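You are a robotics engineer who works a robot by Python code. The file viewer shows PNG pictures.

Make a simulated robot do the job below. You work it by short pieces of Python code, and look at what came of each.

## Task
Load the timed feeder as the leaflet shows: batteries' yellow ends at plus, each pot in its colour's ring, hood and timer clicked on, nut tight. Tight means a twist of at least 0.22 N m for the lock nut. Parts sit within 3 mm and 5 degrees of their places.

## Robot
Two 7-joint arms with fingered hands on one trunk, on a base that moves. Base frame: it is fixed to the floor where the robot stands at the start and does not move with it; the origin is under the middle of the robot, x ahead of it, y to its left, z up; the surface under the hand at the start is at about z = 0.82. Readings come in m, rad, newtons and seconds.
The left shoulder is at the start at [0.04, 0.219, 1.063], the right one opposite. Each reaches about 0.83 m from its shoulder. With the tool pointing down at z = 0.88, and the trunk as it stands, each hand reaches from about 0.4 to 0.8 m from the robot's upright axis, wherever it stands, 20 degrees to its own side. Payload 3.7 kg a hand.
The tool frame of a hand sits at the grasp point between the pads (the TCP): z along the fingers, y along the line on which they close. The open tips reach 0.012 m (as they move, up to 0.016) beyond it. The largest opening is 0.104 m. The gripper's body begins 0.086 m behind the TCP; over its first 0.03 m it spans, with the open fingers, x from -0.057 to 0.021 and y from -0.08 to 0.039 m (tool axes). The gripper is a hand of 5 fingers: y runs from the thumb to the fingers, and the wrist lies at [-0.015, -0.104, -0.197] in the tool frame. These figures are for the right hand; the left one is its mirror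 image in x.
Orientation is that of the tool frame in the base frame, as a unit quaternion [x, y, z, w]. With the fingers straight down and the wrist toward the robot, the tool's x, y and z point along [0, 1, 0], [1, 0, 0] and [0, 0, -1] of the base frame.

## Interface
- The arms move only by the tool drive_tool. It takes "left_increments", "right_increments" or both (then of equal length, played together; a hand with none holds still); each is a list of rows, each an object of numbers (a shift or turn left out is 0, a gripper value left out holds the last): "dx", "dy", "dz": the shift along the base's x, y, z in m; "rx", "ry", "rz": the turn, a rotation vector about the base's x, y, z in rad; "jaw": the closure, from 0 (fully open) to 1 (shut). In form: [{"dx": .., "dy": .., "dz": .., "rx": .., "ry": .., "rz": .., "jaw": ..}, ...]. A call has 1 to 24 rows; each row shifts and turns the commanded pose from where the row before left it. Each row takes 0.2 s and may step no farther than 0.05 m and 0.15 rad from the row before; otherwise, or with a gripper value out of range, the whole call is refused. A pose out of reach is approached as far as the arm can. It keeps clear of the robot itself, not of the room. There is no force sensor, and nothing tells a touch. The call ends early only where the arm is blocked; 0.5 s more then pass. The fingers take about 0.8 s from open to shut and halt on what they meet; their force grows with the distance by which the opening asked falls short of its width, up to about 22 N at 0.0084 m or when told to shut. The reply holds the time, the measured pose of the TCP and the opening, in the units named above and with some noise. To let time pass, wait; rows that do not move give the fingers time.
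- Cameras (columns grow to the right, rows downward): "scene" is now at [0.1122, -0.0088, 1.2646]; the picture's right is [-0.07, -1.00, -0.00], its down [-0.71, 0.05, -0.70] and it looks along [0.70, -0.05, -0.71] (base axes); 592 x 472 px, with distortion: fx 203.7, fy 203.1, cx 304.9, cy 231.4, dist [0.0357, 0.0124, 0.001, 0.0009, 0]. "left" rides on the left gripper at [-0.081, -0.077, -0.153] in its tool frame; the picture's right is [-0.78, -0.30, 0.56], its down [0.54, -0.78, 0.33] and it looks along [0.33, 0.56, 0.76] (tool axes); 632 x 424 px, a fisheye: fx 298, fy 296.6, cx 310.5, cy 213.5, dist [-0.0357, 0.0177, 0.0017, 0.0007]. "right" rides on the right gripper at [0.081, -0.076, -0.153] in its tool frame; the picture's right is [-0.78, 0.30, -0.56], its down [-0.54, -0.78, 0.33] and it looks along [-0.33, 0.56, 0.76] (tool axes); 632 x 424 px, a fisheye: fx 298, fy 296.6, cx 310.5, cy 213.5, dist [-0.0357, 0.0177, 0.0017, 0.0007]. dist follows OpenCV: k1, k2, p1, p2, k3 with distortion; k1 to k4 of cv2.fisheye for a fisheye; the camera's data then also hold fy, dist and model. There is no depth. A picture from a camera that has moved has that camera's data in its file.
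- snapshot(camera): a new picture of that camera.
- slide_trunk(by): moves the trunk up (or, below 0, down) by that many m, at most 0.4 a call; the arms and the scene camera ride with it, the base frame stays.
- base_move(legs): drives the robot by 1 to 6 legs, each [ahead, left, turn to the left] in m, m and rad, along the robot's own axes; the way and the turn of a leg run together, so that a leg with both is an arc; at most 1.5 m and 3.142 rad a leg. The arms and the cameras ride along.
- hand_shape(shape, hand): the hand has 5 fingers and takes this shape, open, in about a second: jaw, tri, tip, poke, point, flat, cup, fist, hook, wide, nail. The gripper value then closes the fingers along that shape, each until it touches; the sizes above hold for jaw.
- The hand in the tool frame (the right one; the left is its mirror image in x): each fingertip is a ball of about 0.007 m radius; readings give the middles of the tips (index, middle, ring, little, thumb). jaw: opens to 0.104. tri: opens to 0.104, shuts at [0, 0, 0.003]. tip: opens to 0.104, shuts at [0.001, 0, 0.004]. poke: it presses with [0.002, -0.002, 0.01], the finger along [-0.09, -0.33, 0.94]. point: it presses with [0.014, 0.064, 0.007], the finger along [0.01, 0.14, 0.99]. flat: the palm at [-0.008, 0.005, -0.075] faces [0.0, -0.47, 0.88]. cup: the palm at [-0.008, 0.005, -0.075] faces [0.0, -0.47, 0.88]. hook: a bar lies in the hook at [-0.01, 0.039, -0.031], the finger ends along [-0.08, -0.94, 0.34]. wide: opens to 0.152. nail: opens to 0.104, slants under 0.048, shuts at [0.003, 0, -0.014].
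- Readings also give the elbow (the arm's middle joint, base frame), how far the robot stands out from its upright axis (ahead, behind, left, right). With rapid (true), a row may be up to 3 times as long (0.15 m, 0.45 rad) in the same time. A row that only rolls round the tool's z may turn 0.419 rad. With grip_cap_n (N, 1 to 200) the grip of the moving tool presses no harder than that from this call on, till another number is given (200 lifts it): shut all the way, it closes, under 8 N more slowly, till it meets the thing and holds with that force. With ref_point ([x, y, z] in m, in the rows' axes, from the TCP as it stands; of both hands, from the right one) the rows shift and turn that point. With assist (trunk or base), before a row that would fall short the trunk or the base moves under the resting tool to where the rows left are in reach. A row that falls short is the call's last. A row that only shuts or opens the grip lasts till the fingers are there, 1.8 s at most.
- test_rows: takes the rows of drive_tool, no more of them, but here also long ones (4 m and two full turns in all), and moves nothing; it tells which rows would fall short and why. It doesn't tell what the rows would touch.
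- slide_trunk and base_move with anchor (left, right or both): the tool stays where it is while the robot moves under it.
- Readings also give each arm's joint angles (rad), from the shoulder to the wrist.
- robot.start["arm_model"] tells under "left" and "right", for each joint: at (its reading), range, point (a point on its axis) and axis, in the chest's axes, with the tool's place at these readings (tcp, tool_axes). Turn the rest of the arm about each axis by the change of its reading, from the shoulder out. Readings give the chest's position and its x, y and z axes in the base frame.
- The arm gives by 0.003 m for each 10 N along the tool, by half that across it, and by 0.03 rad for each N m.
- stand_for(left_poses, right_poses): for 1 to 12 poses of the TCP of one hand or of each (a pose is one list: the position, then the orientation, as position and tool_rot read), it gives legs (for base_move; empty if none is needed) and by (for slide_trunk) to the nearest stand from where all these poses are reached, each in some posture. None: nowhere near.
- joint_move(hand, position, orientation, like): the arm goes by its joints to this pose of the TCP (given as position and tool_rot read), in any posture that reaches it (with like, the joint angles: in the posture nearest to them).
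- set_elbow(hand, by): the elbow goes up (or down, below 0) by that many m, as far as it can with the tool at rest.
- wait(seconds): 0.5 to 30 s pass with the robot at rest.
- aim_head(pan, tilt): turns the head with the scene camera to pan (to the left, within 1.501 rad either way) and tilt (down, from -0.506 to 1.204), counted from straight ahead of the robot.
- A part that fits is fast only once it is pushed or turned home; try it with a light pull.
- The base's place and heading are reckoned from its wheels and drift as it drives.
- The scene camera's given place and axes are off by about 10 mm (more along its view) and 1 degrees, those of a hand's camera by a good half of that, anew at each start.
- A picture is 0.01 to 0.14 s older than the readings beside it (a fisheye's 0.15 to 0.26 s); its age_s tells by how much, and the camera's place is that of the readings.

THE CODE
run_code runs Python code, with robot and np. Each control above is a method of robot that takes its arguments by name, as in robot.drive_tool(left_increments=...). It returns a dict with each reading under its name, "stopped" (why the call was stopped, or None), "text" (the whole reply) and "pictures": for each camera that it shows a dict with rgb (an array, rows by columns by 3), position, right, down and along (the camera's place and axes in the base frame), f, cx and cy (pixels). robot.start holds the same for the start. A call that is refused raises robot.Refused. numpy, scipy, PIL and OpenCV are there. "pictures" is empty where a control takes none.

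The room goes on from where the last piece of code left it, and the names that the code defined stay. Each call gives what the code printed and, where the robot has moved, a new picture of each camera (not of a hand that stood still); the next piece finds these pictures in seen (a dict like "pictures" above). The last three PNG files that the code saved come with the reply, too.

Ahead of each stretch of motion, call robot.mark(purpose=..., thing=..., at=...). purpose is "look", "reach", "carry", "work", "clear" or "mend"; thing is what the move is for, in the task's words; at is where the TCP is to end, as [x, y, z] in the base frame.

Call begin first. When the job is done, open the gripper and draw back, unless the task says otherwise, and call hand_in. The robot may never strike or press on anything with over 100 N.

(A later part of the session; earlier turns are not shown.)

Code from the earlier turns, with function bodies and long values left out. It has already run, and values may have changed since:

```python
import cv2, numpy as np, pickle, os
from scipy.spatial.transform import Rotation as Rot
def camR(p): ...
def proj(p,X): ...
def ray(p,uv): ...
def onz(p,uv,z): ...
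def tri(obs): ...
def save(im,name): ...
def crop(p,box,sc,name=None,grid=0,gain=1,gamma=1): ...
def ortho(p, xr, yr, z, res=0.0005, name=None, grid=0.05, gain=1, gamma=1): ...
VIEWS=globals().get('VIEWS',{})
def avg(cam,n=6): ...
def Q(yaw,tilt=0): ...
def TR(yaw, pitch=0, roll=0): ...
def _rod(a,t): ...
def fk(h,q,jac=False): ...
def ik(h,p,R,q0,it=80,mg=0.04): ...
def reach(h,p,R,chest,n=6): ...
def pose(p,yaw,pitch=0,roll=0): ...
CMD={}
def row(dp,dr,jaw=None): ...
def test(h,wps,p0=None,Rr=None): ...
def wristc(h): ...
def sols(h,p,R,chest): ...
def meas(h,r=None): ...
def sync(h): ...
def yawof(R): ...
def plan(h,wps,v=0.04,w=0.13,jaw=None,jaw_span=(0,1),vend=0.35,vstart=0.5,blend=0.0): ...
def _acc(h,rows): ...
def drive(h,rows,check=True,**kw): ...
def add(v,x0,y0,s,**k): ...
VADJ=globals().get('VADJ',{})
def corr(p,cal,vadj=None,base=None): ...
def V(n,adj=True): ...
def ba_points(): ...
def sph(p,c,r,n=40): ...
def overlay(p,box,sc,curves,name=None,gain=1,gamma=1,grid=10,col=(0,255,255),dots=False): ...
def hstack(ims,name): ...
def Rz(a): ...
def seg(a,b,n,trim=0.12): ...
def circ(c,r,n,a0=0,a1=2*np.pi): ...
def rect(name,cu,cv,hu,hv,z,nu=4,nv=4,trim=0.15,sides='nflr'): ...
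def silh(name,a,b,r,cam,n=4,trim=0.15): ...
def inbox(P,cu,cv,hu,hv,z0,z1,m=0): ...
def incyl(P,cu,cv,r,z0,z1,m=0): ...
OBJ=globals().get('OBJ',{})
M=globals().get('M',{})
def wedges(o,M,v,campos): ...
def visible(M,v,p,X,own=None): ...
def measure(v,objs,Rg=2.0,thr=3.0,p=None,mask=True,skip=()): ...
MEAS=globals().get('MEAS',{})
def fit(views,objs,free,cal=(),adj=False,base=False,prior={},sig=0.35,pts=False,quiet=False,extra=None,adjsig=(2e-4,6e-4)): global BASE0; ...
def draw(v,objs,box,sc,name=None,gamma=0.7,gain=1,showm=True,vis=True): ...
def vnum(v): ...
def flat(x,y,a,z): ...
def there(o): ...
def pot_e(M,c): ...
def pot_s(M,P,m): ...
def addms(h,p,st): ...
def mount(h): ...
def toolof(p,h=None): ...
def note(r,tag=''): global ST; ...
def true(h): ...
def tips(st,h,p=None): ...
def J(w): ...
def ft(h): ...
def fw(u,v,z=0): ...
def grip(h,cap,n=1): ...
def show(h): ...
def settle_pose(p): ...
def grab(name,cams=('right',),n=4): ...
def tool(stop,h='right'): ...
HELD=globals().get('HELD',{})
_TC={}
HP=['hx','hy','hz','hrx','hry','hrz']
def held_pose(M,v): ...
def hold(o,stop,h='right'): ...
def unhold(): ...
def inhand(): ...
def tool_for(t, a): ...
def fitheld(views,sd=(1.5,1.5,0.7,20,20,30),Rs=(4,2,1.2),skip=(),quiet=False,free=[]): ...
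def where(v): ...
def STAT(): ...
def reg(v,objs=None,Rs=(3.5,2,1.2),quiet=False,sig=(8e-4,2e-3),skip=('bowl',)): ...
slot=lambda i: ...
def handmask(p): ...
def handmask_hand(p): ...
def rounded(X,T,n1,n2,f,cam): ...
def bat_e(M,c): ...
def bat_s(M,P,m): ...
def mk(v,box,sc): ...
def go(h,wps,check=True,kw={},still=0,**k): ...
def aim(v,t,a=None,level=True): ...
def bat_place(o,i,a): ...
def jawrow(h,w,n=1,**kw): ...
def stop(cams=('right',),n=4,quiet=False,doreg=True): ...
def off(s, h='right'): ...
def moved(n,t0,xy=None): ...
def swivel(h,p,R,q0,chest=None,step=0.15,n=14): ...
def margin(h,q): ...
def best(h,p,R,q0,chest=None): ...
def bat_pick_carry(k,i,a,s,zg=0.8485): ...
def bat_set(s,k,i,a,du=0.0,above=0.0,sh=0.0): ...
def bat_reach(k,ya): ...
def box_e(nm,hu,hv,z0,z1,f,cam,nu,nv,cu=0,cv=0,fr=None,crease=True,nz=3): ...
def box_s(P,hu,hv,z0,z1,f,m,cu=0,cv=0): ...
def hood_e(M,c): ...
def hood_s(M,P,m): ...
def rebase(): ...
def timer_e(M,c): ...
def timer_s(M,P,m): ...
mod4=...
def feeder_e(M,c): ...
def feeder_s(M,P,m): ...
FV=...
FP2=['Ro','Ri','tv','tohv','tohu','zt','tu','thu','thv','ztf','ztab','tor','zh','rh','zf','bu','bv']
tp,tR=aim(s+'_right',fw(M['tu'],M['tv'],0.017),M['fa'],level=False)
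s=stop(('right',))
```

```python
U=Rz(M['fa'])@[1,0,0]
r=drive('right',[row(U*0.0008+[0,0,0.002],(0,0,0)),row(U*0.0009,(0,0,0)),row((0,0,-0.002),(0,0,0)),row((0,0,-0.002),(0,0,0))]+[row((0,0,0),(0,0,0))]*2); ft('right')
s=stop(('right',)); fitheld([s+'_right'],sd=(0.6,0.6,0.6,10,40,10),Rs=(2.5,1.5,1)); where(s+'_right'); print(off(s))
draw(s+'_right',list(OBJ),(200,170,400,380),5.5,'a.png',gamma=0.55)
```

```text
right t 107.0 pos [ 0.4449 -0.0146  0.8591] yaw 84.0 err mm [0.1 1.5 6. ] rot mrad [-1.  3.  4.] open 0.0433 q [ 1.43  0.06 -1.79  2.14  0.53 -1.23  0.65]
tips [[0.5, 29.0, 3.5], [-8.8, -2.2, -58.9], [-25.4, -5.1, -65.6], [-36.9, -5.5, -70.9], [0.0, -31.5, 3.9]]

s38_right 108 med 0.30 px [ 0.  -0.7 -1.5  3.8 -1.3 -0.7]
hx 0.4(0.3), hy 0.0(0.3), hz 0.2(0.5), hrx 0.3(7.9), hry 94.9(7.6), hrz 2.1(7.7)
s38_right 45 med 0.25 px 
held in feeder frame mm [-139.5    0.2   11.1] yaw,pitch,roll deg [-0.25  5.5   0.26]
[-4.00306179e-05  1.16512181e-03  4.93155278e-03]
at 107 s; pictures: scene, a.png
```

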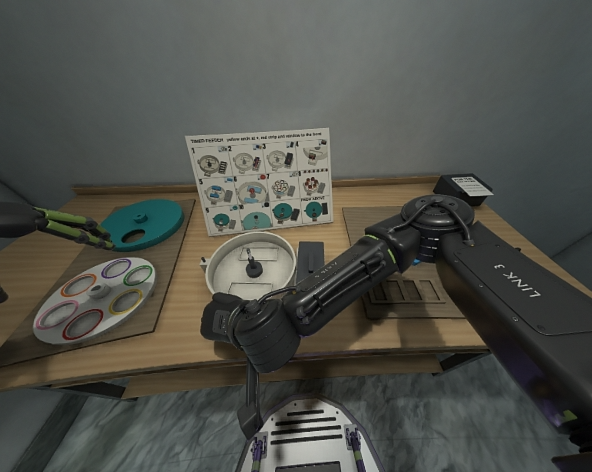

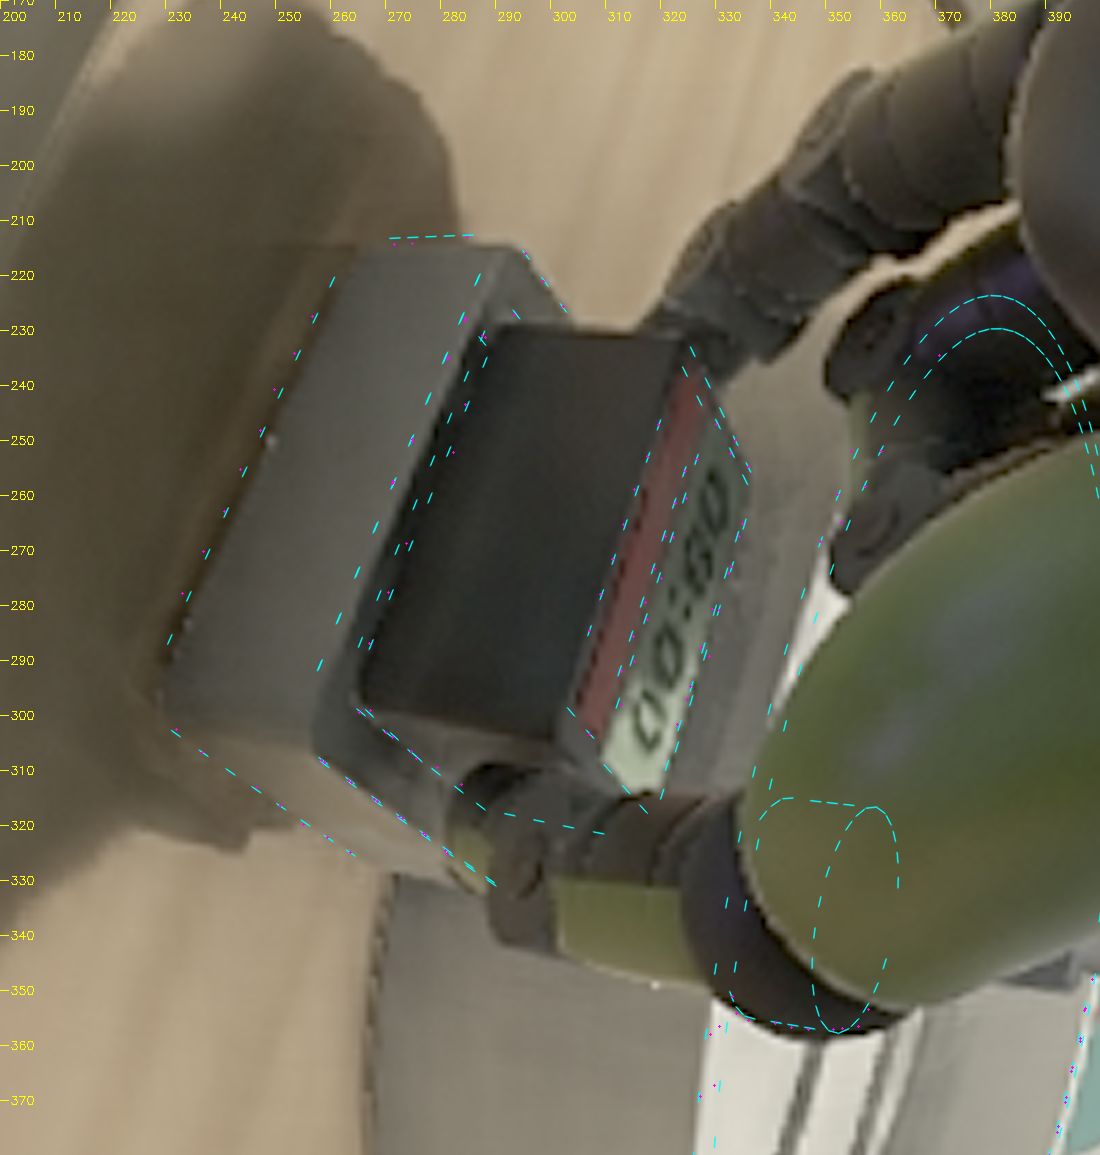

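```python
def fl(X): return (np.asarray(X)-fw(0,0))@Rz(M['fa'])
def reg2(v,skip=(),starts=((0,0,0),),sig=(1.2e-3,2e-3),Rs=(3,2,1.2),objs=None):
    bestr=None; objs=objs or STAT()
    for d in starts:
        VADJ[v]=np.r_[np.array(d)/1000,0,0,0]
        reg(v,objs,Rs=Rs,quiet=True,sig=sig,skip=skip); p=V(v); sc=0
        W={o:wedges(o,M,v,p['position']) for o in objs if OBJ[o]['views'](v)}
        for o,k,i,uv,n,w in MEAS[v]: sc+=w*np.exp(-0.5*((proj(p,W[o][k][0][i])-uv)@n/0.5)**2)
        if bestr is None or sc>bestr[0]: bestr=(sc,VADJ[v].copy(),MEAS[v])
    VADJ[v],MEAS[v]=bestr[1:]; _TC.clear(); print(v,'score %.1f of %d'%(bestr[0],len(MEAS[v])),np.round(VADJ[v]*1000,1))
ST7=[(0,0,0),(1.5,0,0),(-1.5,0,0),(0,1.5,0),(0,-1.5,0),(0,0,1.5),(0,0,-1.5)]
for v in ('s37_right','s38_right'):
    reg2(v,skip=('ti','tf'),starts=ST7); print(tool(v[:3])[0])
v='s38_right'
for uv in ((288.3,229.5),(264.3,296)): print(np.round(fl(onz(V(v),uv,M['z0']+M['zt']))*1000,1))
print('inner near edge',(M['tu']-M['thu'])*1000)
hstack([draw(v,['feeder'],(245,205,315,320),9,gamma=0.45,showm=False),crop(V(v),(245,205,315,320),9,gamma=0.45,gain=1.5,grid=10)],'a.png')
```

```text
s37_right score 81.5 of 119 [-0.9 -0.7  0.5 -1.2  3.2  2.6]
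[ 0.44199675 -0.01472401  0.85937477]
s38_right score 76.7 of 112 [-1.4 -0.4 -1.1 -3.2  0.5  3.8]
[ 0.44290342 -0.01457355  0.85770969]
[-161.8   20.5   14.2]
[-159.2  -24.5   14.2]
inner near edge -159.40127128761156
at 107 s; pictures: a.png
```

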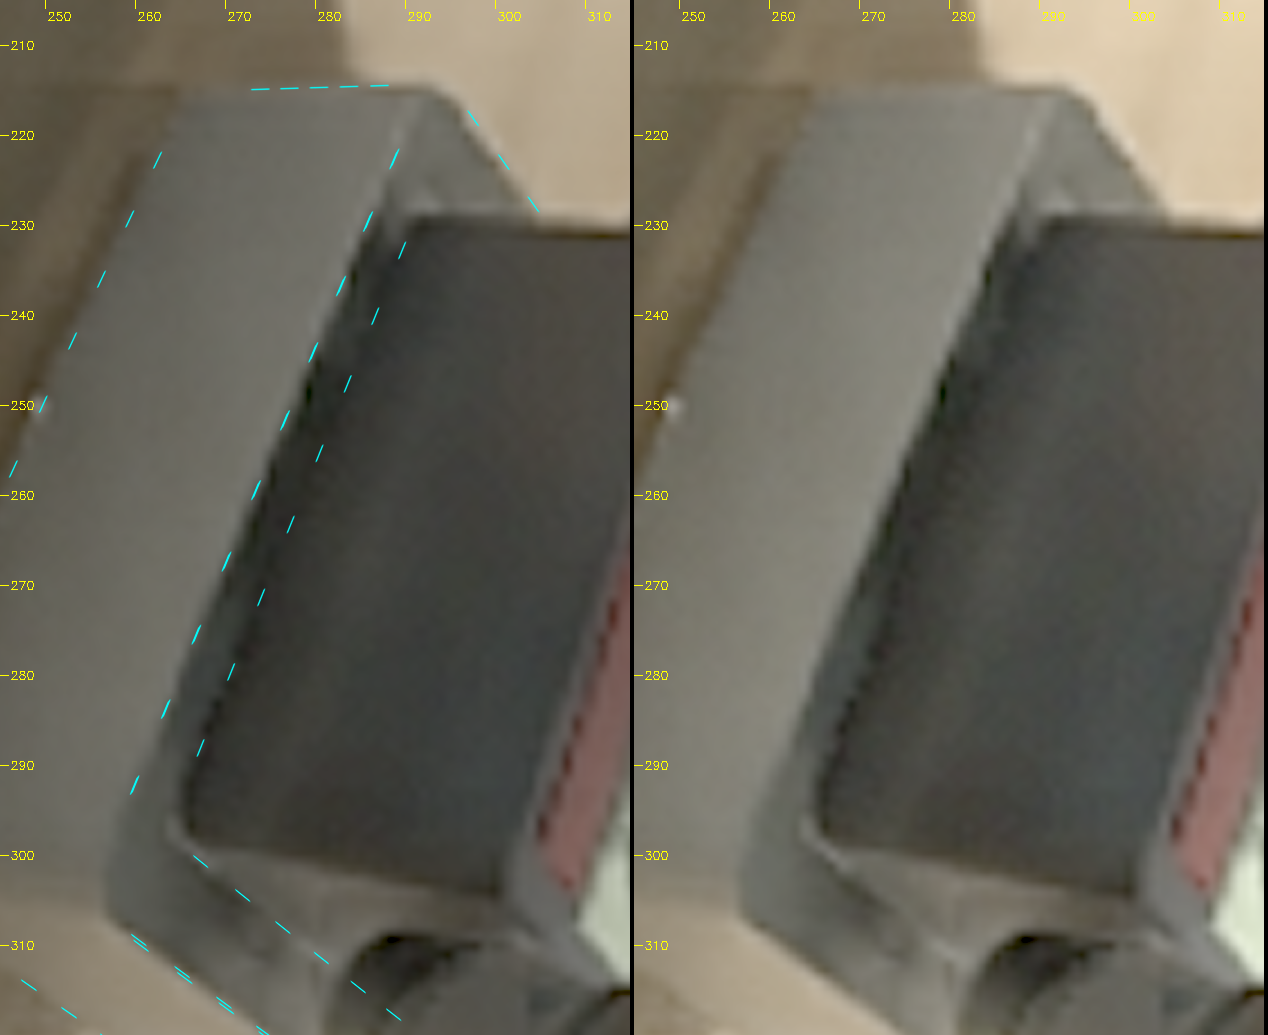

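```python
v='s38_right'
def ex(m,x,sl):
    t,R=held_pose(m,v); return [(fl(t+R@[-m['Tu']+0.0005,0,0])[2]-m['zt'])/0.00015]
M.update(hx=0.001,hy=0,hz=-0.001,hrx=0,hry=0.09,hrz=0)
pr={k:(0,s_/1000) for k,s_ in zip(HP,(2,1,2,10,150,10))}
for Rg in (2.5,1.5,1):
    MEAS[v]=[m for m in MEAS[v] if m[0]!='held']+measure(v,['held'],Rg); fit([v],['held'],HP,prior=pr,sig=0.6,extra=ex,quiet=Rg>1)
where(v); draw(v,['held'],(245,205,355,330),9,'a.png',gamma=0.45,vis=True)
tp,tR=aim(v,fw(M['tu'],M['tv'],M['zt']+0.0025),M['fa'],level=True); print(tp-CMD['right'][0],np.degrees((tR*CMD['right'][1].inv()).as_rotvec()),off('s38'))
```

```text
hx 2.1(0.2), hy -0.3(0.3), hz -2.4(0.3), hrx 3.4(7.5), hry 112.9(6.7), hrz 0.2(7.5)
s38_right 46 med 0.28 px 
held in feeder frame mm [-144.1   -0.2   12.2] yaw,pitch,roll deg [-0.04  6.59 -0.36]
[0.00027307 0.00017481 0.00447714] [-0.28347409 -6.59522401  0.01776515] [-0.00189471  0.00148249  0.0046033 ]
at 107 s; pictures: a.png
```

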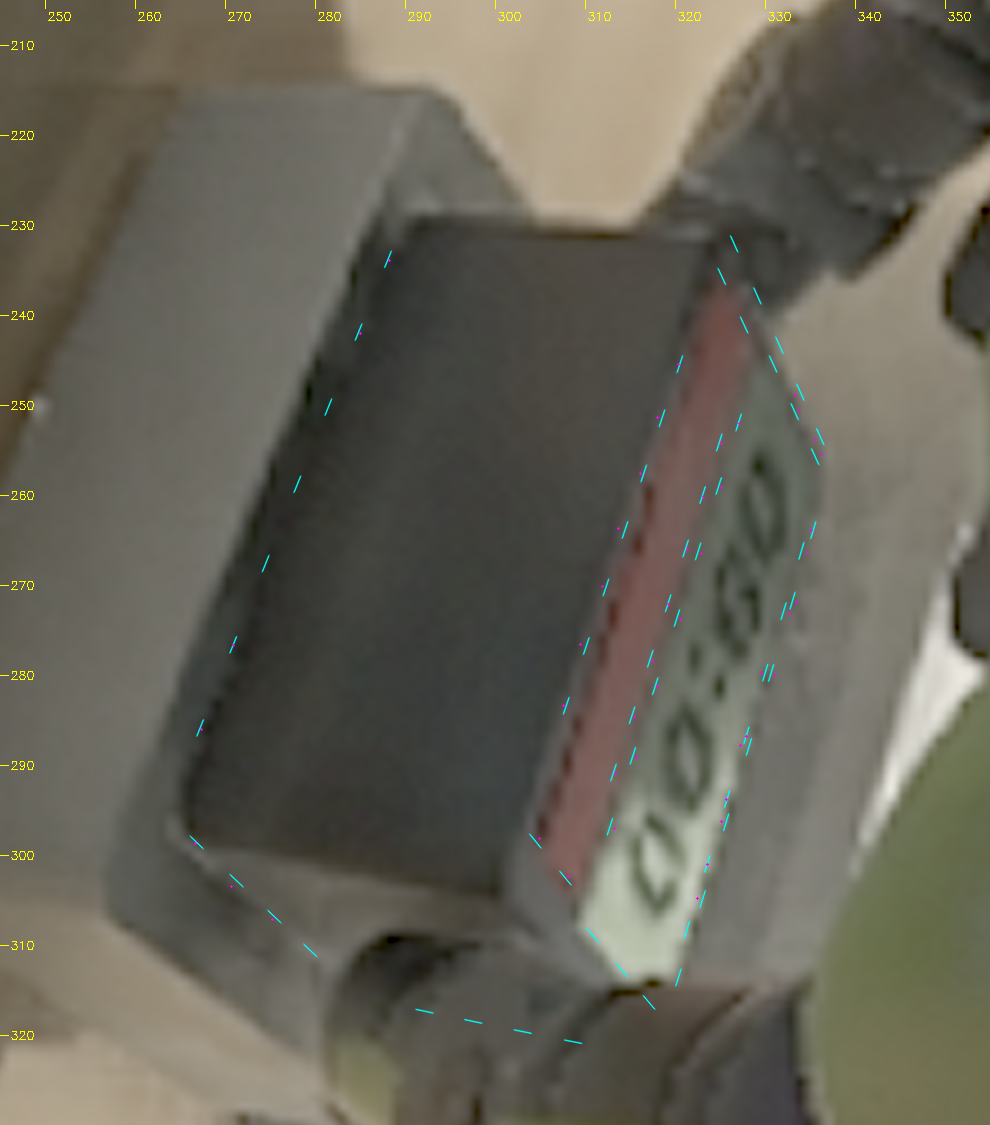

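```python
robot.mark(purpose='mend',thing='timer',at=[float(x) for x in tp-[0,0,0.01]])
p0,Rc=CMD['right']; tp2=p0+[-0.0006,0.0004,0.0078]
r=go('right',[(p0+[-0.0005,0.0002,0.006],Rc),(tp2,tR)],v=0.004,w=0.05,still=2); ft('right')
s=stop(doreg=False); v=s+'_right'; reg2(v,skip=('tf',),starts=ST7)
rebase(); fitheld([v],sd=(0.3,0.3,0.3,6,25,6),Rs=(2,1.2)); where(v); print(off(s))
draw(v,list(OBJ),(220,195,360,340),8,'a.png',gamma=0.45)
```

```text
right t 108.8 pos [ 0.4435 -0.0135  0.8622] yaw 83.9 err mm [-0.7  2.2  1.3] rot mrad [-2.  4.  1.] open 0.042 q [ 1.46  0.02 -1.84  2.18  0.43 -1.33  0.7 ]
tips [[-0.8, 27.9, 3.8], [-8.8, -2.2, -58.9], [-25.4, -5.1, -65.6], [-36.9, -5.5, -70.9], [2.0, -31.8, 2.3]]
s39_right score 89.4 of 145 [-1.8 -2.1 -1.  -0.8  0.3  2.9]
hx 0.3(0.2), hy -0.3(0.2), hz 0.3(0.2), hrx -1.8(5.0), hry 19.5(7.5), hrz 1.4(5.2)
s39_right 46 med 0.26 px 
held in feeder frame mm [-143.4   -1.2   16.1] yaw,pitch,roll deg [-0.26  1.24  0.27]
[-0.00265549  0.00024313  0.00110564]
at 109 s; pictures: scene, right, a.png
```

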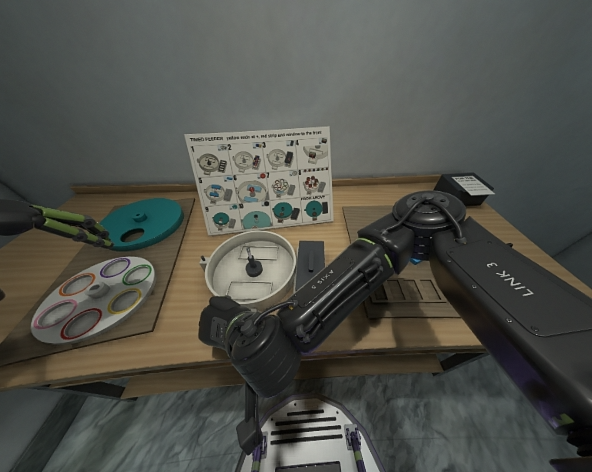

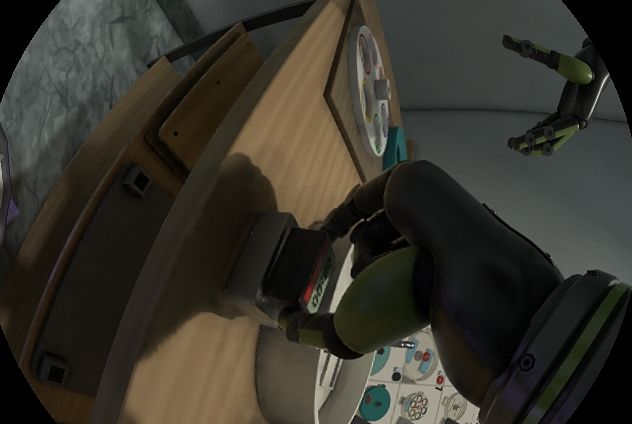

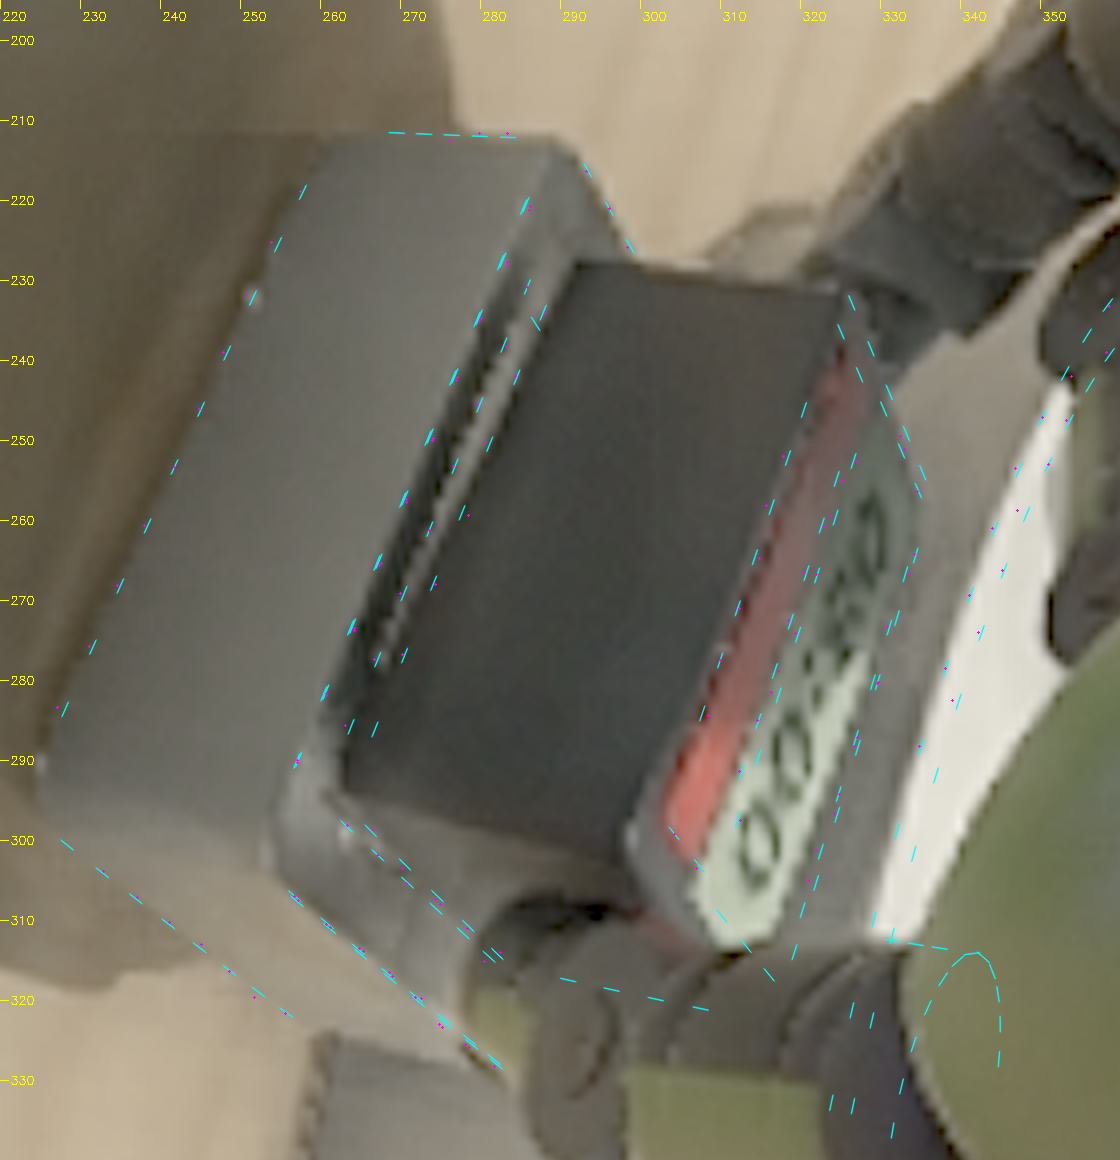

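```python
def timer_e(M,c):
    E=box_e('t',M['Tu'],M['Tv'],0,M['Th'],M['Tf'],c,7,10,nz=6,fr=M['Tr'],crease=True)
    E.update(rect('lcd',M['Lc'],0,M['Lu'],M['Lv'],M['Th']+0.0003,4,9,0.12)); E.update(rect('red',M['Sc'],0,M['Su'],M['Sv'],M['Th']+0.0003,2,9,0.15))
    E['tvc']=seg((-M['Tu']+0.0004,-M['Tv']+0.0004,0),(-M['Tu']+0.0004,-M['Tv']+0.0004,M['Th']),6,0.15)
    return E
OBJ['timer']['edges']=timer_e; OBJ['held']['edges']=timer_e
M['Tr']=0.001
for vv in MEAS: MEAS[vv]=[m for m in MEAS[vv] if m[0] not in('timer','held')]
# tighter hand mask for this pinch
def pinmask(v):
    m=np.zeros((424,632),np.uint8)
    cv2.fillPoly(m,[np.array([(318,228),(335,195),(385,155),(640,155),(640,430),(330,430),(325,360),(285,345),(276,318),(284,306),(300,306),(310,311),(332,310),(348,280),(348,235),(330,244),(326,232)],np.int32)],1)
    yy,xx=np.mgrid[:424,:632]; m[np.hypot(xx-310,yy-213)>312]=1; VIEWS[v]['hm']=m
pinmask(v)
M.update(hx=0.001,hy=0,hz=0,hrx=-0.03,hry=0.0,hrz=0.04)
pr={k:(0,s_/1000) for k,s_ in zip(HP,(1.5,1,1.5,60,60,80))}
for Rg in (3.5,2.5,1.5,1):
    MEAS[v]=[m for m in MEAS[v] if m[0]!='held']+measure(v,['held'],Rg,skip=('red.n','tcn')); fit([v],['held'],HP,prior=pr,sig=0.6,quiet=Rg>1)
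where(v); draw(v,['held'],(245,205,355,330),9,'a.png',gamma=0.45,vis=True)
t,R=held_pose(M,v)
for su in(-1,1):
    for sv in (1,-1): print(su,sv,np.round(fl(t+R@[su*M['Tu'],sv*M['Tv'],0])*1000,1))
```

```text
hx 1.1(0.3), hy -0.5(0.4), hz 0.9(0.6), hrx -11.4(9.3), hry 57.4(7.5), hrz 51.4(7.6)
s39_right 67 med 0.26 px 
held in feeder frame mm [-143.7   -1.5   15.1] yaw,pitch,roll deg [-2.17  3.45  2.35]
-1 1 [-159.6   23.9   17.1]
-1 -1 [-161.6  -25.6   15.1]
1 1 [-125.8   22.6   15.1]
1 -1 [-127.8  -26.9   13. ]
at 109 s; pictures: a.png
```

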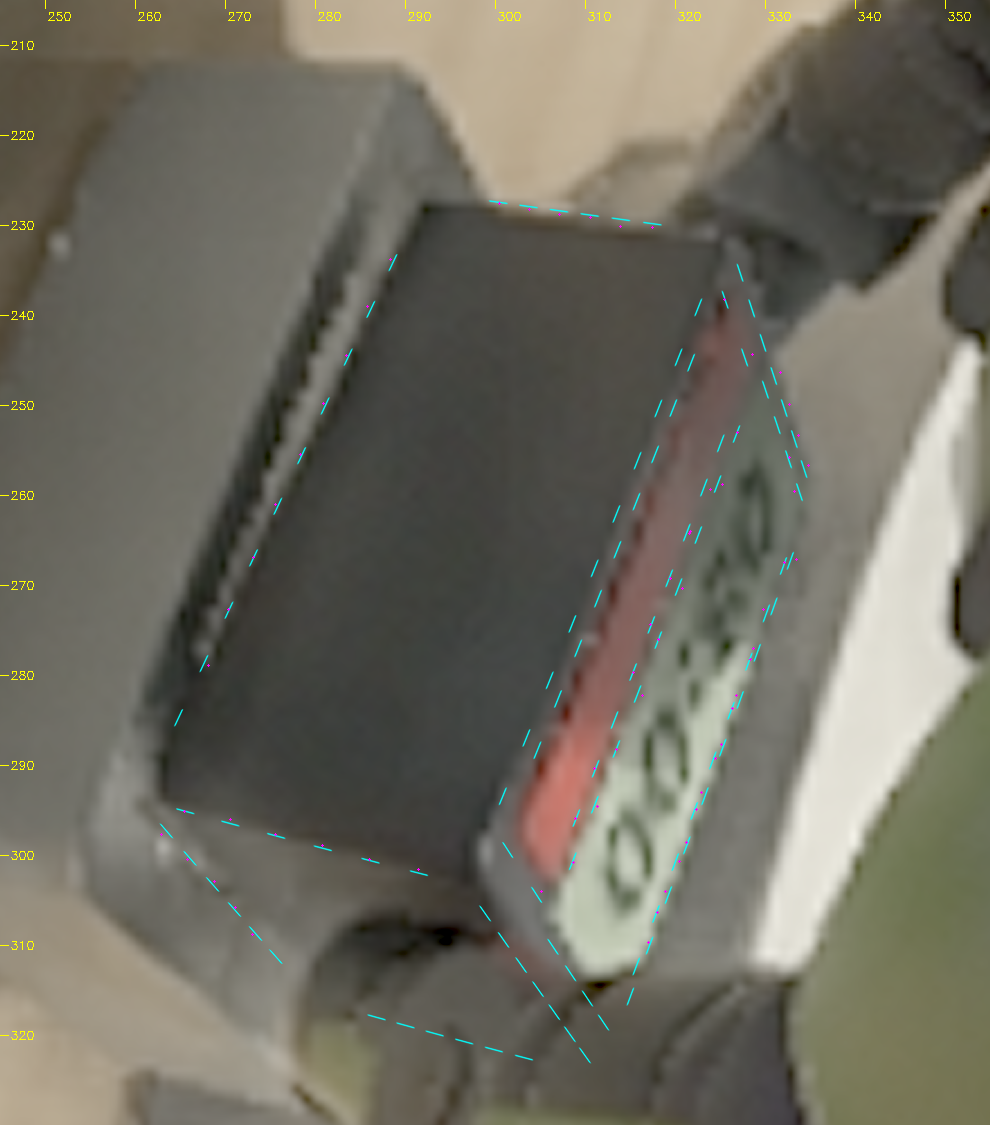

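```python
tp,tR=aim(v,fw(M['tu'],M['tv'],M['zt']+0.003),M['fa'],level=True); print(tp-CMD['right'][0],np.degrees((tR*CMD['right'][1].inv()).as_rotvec()))
r=go('right',[(tp,tR)],v=0.003,w=0.04,still=2); ft('right')
s=stop(doreg=False); v=s+'_right'; pinmask(v); rebase(); reg2(v,skip=('tf',),starts=ST7)
def tfit(v,sd=(1.5,1,1.5,40,60,50)):
    pr={k:(0,s_/1000) for k,s_ in zip(HP,sd)}; _TC.clear()
    for Rg in (3.5,2.5,1.5,1):
        MEAS[v]=[m for m in MEAS[v] if m[0]!='held']+measure(v,['held'],Rg,skip=('red.n','tcn')); fit([v],['held'],HP,prior=pr,sig=0.6,quiet=Rg>1)
    where(v); t,R=held_pose(M,v)
    print([np.round(fl(t+R@[su*M['Tu'],sv*M['Tv'],0])*1000,1).tolist() for su in(-1,1) for sv in (1,-1)],off(v[:3]))
    draw(v,list(OBJ),(220,195,360,340),8,'a.png',gamma=0.45)
tfit(v)
```

```text
[0.00090852 0.00237111 0.00195943] [-2.73453141 -3.15481119  2.24240933]
right t 110.1 pos [ 0.4445 -0.0122  0.8641] yaw 86.3 err mm [-0.6  1.1  1.2] rot mrad [5. 2. 4.] open 0.0418 q [ 1.48 -0.01 -1.86  2.17  0.43 -1.34  0.66]
tips [[-1.0, 29.0, 4.2], [-8.8, -2.2, -58.9], [-25.4, -5.1, -65.6], [-36.9, -5.5, -70.9], [-1.0, -30.2, 3.3]]
s40_right score 67.5 of 102 [-1.6 -1.3 -0.4 -3.5 -1.4  3. ]
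hx -1.5(0.3), hy -0.5(0.4), hz 1.2(0.6), hrx 19.3(9.4), hry -12.6(7.4), hrz -42.6(6.8)
s40_right 65 med 0.20 px 
held in feeder frame mm [-139.3    0.4   16.9] yaw,pitch,roll deg [ 1.44 -0.95 -2.23]
[[-156.8, 24.7, 15.6], [-155.6, -24.8, 17.6], [-123.0, 25.6, 16.2], [-121.8, -24.0, 18.1]] [-0.00213875  0.00081653  0.00073913]
at 110 s; pictures: scene, right, a.png
```

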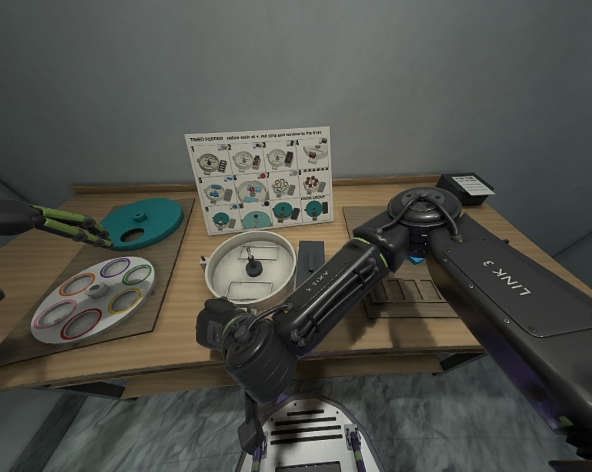

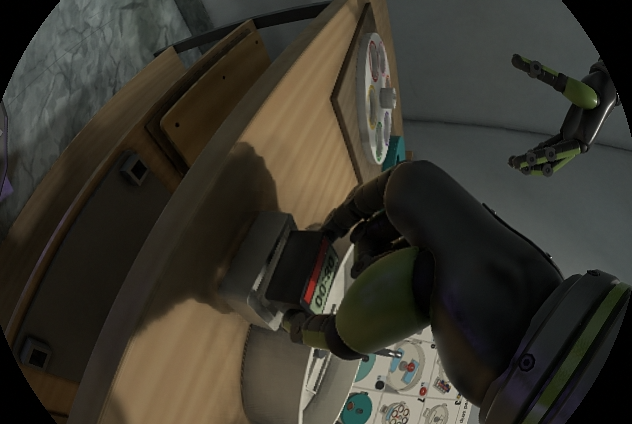

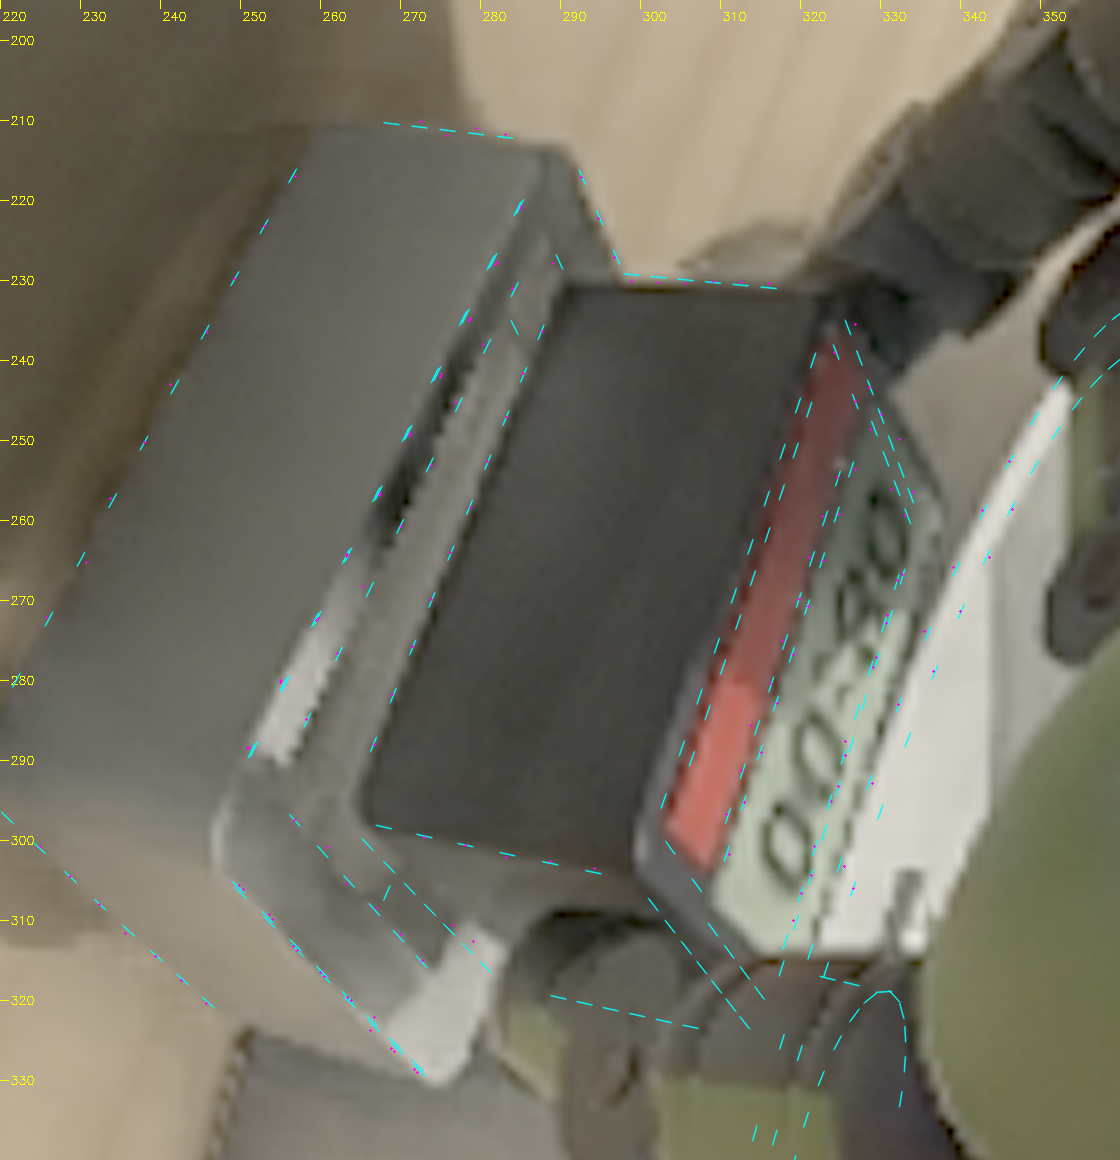

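```python
for vv in ('s35_right','s36_right','s37_right'): pinmask(vv)
hold('timer','s35'); HELD['n0']=35
reg2('s36_right',skip=('tf',),starts=ST7); reg2('s40_right',skip=('tf',),starts=ST7)
pr={k:(0,s_/1000) for k,s_ in zip(HP,(0.8,0.6,0.8,10,15,10))}; pr.update(Th=(0.0228,6e-4),Tu=(0.017,2e-4),Tv=(0.025,2e-4))
VV=['s35_right','s36_right','s40_right']
for Rg in (2.5,1.5,1):
    for vv in VV: MEAS[vv]=[m for m in MEAS[vv] if m[0]!='held']+measure(vv,['held'],Rg,skip=('red.n','tcn'))
    fit(VV,['held'],HP+['Th','Tu','Tv','Lc','Lu','Lv','Sc'],prior=pr,sig=0.6,quiet=Rg>1)
for vv in ('s36_right','s37_right','s38_right','s40_right'): where(vv)
hstack([draw('s36_right',list(OBJ),(245,205,350,335),7,gamma=0.45),draw('s40_right',list(OBJ),(245,205,350,335),7,gamma=0.45)],'a.png')
print([np.round(off(x)*1000,1) for x in ('s36','s40')])
```

```text
in hand [ 8.3 -0.7 17.9]
s36_right score 53.3 of 85 [-0.9 -0.3 -0.1 -1.8 -1.5  0.9]
s40_right score 68.0 of 102 [-1.6 -1.3 -0.4 -3.5 -1.5  3. ]
hx -0.3(0.3), hy -0.2(0.3), hz 0.4(0.6), hrx 1.8(5.5), hry 29.5(9.2), hrz -15.0(4.3), Th 23.4(0.2), Tu 16.7(0.2), Tv 25.1(0.1), Lc 4.5(0.3), Lu 10.3(0.2), Lv 22.4(0.2), Sc -10.6(0.4)
s35_right 64 med 0.24 px 
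s36_right 69 med 0.25 px 
s40_right 68 med 0.29 px 
held in feeder frame mm [-142.7   -0.6   19.9] yaw,pitch,roll deg [ 1.25  2.   -0.55]
held in feeder frame mm [-1.415e+02 -1.000e-01  1.250e+01] yaw,pitch,roll deg [ 0.85  2.06 -0.43]
held in feeder frame mm [-1.406e+02  1.000e-01  1.090e+01] yaw,pitch,roll deg [ 0.8   2.01 -0.52]
held in feeder frame mm [-137.3    1.8   17.5] yaw,pitch,roll deg [ 3.24 -8.04 -2.49]
[array([-0.5,  1.5,  1.4]), array([-2.1,  0.8,  0.7])]
at 110 s; pictures: a.png
```

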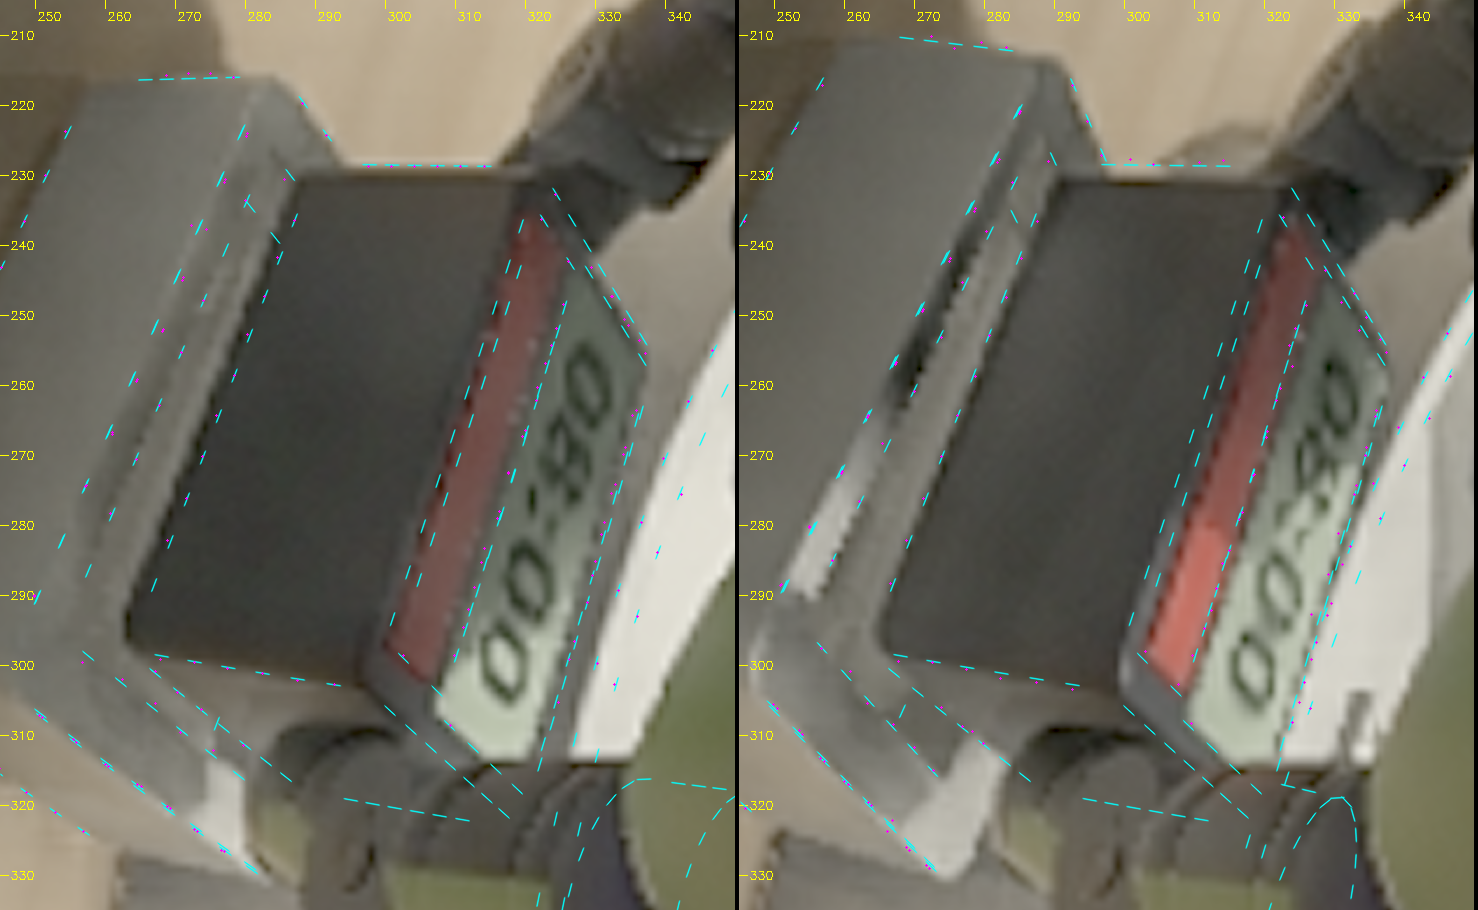

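```python
v='s40_right'; rebase(); M.update(Th=0.023,Tu=0.017,Tv=0.025)
PX={'nlb':((-1,1,0),(290.6,230.6)),'nrb':((-1,-1,0),(264.0,297.0)),'nrt':((-1,-1,1),(299.3,304.6)),'nlt':((-1,1,1),(322.5,231.2)),'flt':((1,1,1),(338.6,256.5))}
def ex(m,x,sl):
    t,R=held_pose(m,v); p=V(v)
    return np.concatenate([(proj(p,t+R@(np.array(c)*[m['Tu']-0.0003,m['Tv']-0.0003,m['Th']]))-uv)/0.35 for c,uv in PX.values()])
pr={k:(0,s_/1000) for k,s_ in zip(HP,(0.8,0.6,0.8,20,40,20))}
MEAS[v]=[m for m in MEAS[v] if m[0]!='held']; fit([v],['held'],HP,prior=pr,extra=ex); where(v); print(np.round(ex(M,0,0)*0.35,1))
for Rg in (1.2,):
    MEAS[v]=[m for m in MEAS[v] if m[0]!='held']+measure(v,['held'],Rg,skip=('red.n','tcn','tv')); fit([v],['held'],HP,prior=pr,sig=0.8,extra=ex)
where(v); t,R=held_pose(M,v); print([np.round(fl(t+R@[su*M['Tu'],sv*M['Tv'],0])*1000,1).tolist() for su in(-1,1) for sv in (1,-1)])
draw(v,list(OBJ),(235,200,350,335),8,'a.png',gamma=0.45)
```

```text
hx -1.4(0.3), hy 0.5(0.3), hz 1.7(0.5), hrx -2.5(6.5), hry 20.5(8.0), hrz -3.3(4.0)
held in feeder frame mm [-135.2    2.4   17. ] yaw,pitch,roll deg [ 3.44 -6.85 -2.47]
[-0.  -1.2  0.3  1.2 -0.4 -0.3  0.3 -0.8 -0.2  1. ]
hx -1.3(0.2), hy 0.6(0.3), hz 1.7(0.4), hrx -3.0(5.8), hry 19.3(5.7), hrz -5.0(3.9)
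s40_right 59 med 0.36 px 
held in feeder frame mm [-135.2    2.5   17. ] yaw,pitch,roll deg [ 3.54 -6.92 -2.51]
[[-153.4, 26.4, 13.8], [-150.6, -23.5, 16.0], [-119.7, 28.5, 17.9], [-116.9, -21.4, 20.1]]
at 110 s; pictures: a.png
```

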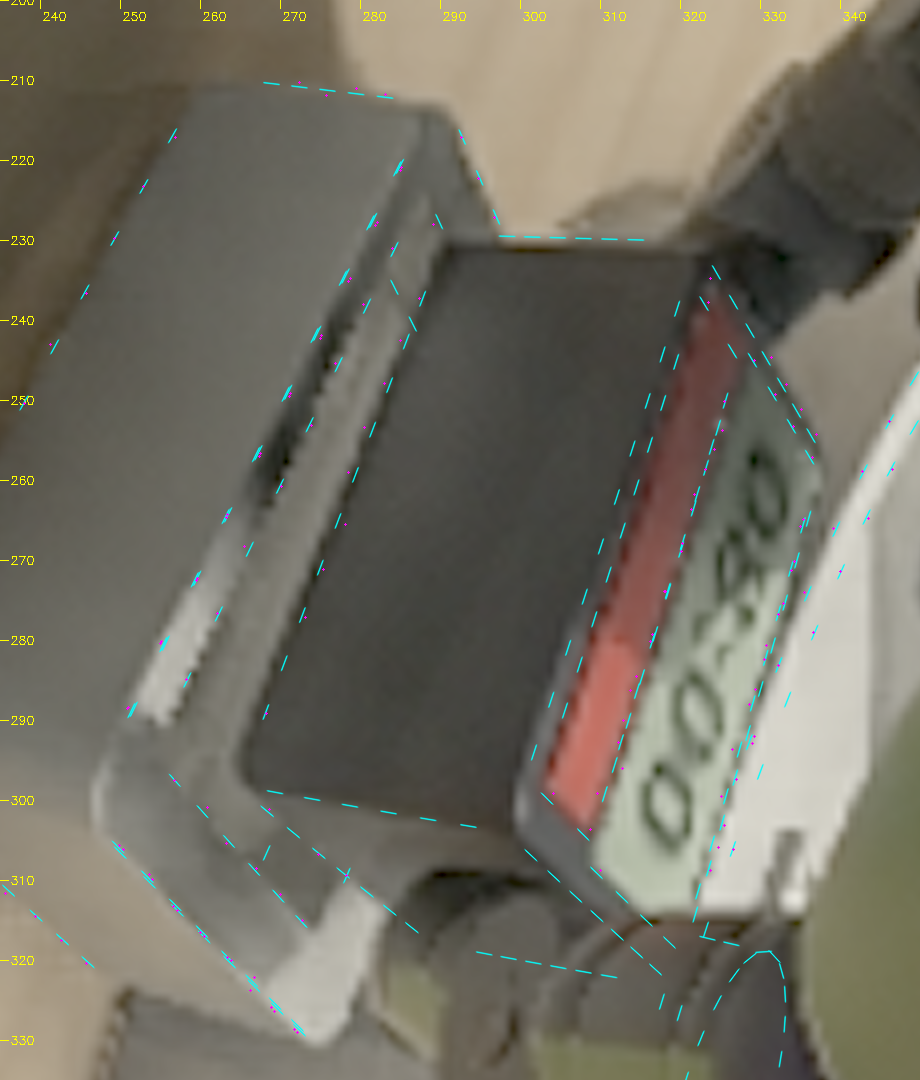

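```python
M.update(hx=-0.0007,hy=0.0003,hz=0.0007); where(v)
def aimR(v,t,Rw):
    h=HELD['h']; _TC.clear(); t0,R0_=held_pose(M,v); q,R=tool(v.split('_')[0],h); pc,Rc=VIEWS[v]['cmd'][h]
    D=Rw*Rot.from_matrix(R0_).inv(); qn=np.array(t)+D.apply(q-t0)
    return pc+(qn-q),D*Rc
def tim(un,zn,pitch):
    Rw=Rot.from_euler('ZY',[M['fa'],np.radians(pitch)]); return fw(un,M['tv'],zn)+Rw.apply([M['Tu'],0,0]),Rw
a,Ra=aimR(v,*tim(-0.1573,0.0155,-5)); b,Rb=aimR(v,*tim(-0.1577,0.012,-5))
r=go('right',[(a,Ra),(b,Rb)],v=0.003,w=0.04,still=2); ft('right')
s=stop(doreg=False); v=s+'_right'; pinmask(v); reg2(v,skip=('tf',),starts=ST7); where(v); print(off(s))
draw(v,list(OBJ),(235,200,350,335),8,'a.png',gamma=0.45)
```

```text
held in feeder frame mm [-136.3    2.2   17.4] yaw,pitch,roll deg [ 3.54 -6.92 -2.51]
right t 111.6 pos [ 0.4418 -0.0145  0.8611] yaw 82.7 err mm [0.7 0.9 1.9] rot mrad [-4.  1. -1.] open 0.0418 q [ 1.45 -0.01 -1.85  2.18  0.4  -1.39  0.72]
tips [[-1.0, 29.0, 4.2], [-8.8, -2.2, -58.9], [-25.4, -5.1, -65.6], [-36.9, -5.5, -70.9], [-1.0, -30.2, 3.3]]
s41_right score 62.1 of 87 [-2.3 -1.1 -0.6 -1.9 -2.2  1.2]
held in feeder frame mm [-140.2   -0.8   14.1] yaw,pitch,roll deg [-0.31 -5.14 -0.44]
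[-1.68869027e-03 -3.84197729e-05  1.30037360e-03]
at 112 s; pictures: scene, right, a.png
```

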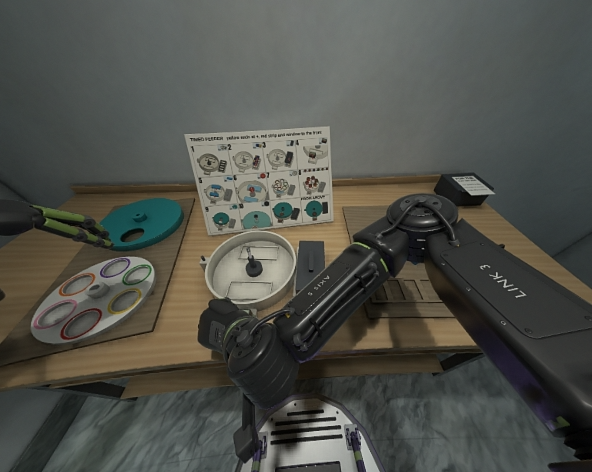

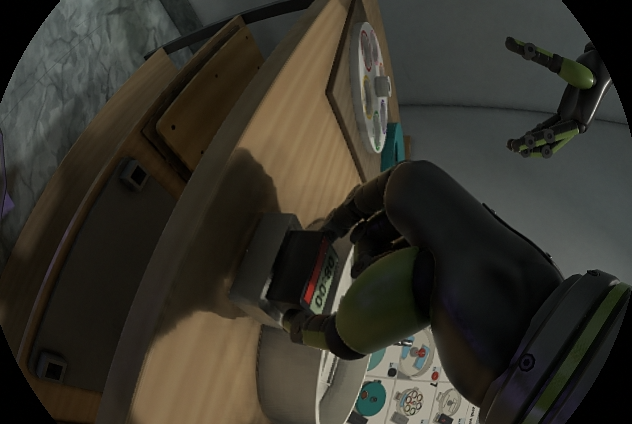

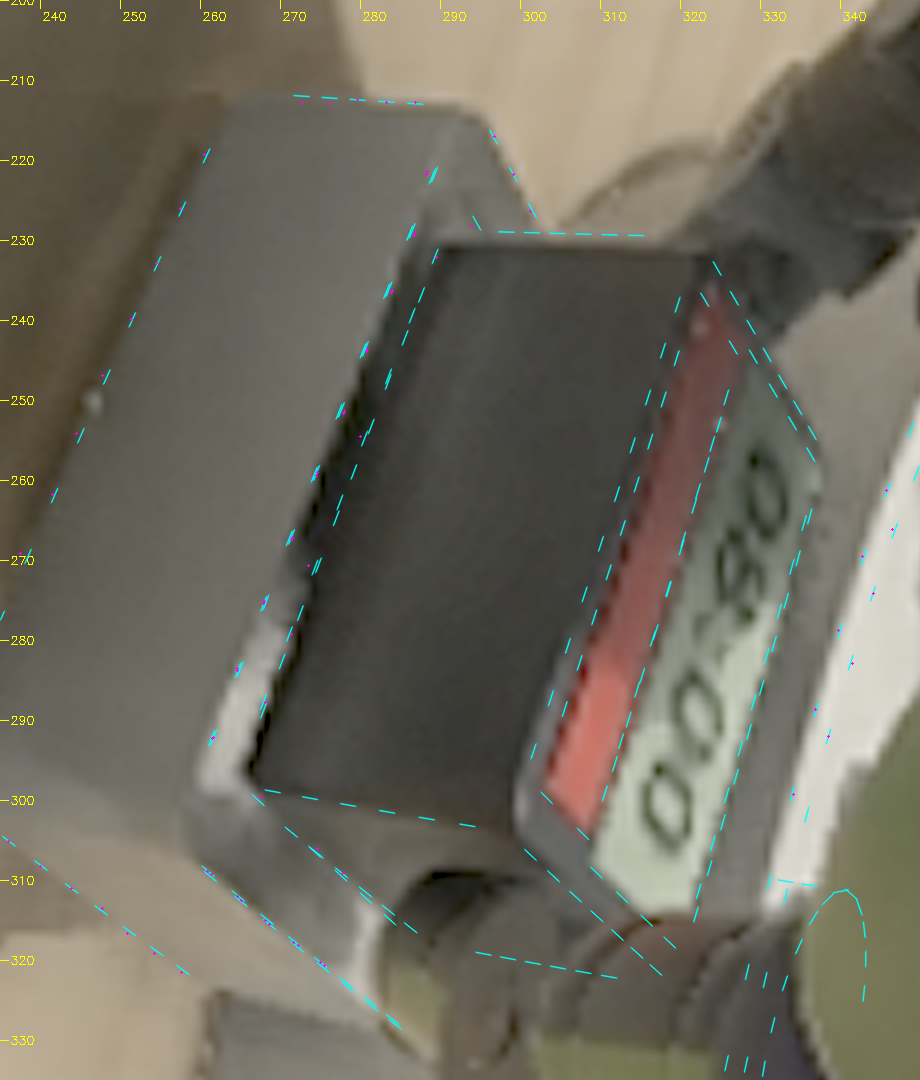

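```python
a,Ra=aimR(v,*tim(-0.1586,0.0118,-4.5)); b,Rb=aimR(v,*tim(-0.1590,0.0112,-0.5)); c,Rc_=aimR(v,*tim(-0.1588,0.0085,0))
for x in (a,b,c): x-=Rz(M['fa'])@[0,0.0003,0]
r=go('right',[(a,Ra),(b,Rb),(c,Rc_)],v=0.002,w=0.03,still=2); ft('right')
s=stop(doreg=False); v=s+'_right'; pinmask(v); reg2(v,skip=('tf',),starts=ST7); where(v); print(off(s))
draw(v,list(OBJ),(235,200,350,335),8,'a.png',gamma=0.45)
```

```text
right t 113.5 pos [ 0.4421 -0.0134  0.8573] yaw 83.1 err mm [0.8 1.5 3.2] rot mrad [ 1. -3.  2.] open 0.0423 q [ 1.44  0.03 -1.82  2.16  0.46 -1.3   0.7 ]
tips [[-1.4, 28.0, 3.9], [-8.8, -2.2, -58.9], [-25.4, -5.1, -65.6], [-36.9, -5.5, -70.9], [-2.1, -30.9, 2.6]]
s42_right score 40.5 of 57 [-2.4 -1.  -0.8 -2.9 -2.3  2. ]
held in feeder frame mm [-141.9    0.7   10.1] yaw,pitch,roll deg [ 0.09 -0.24  0.24]
[-0.00180076  0.00075279  0.00289351]
at 114 s; pictures: scene, right, a.png
```

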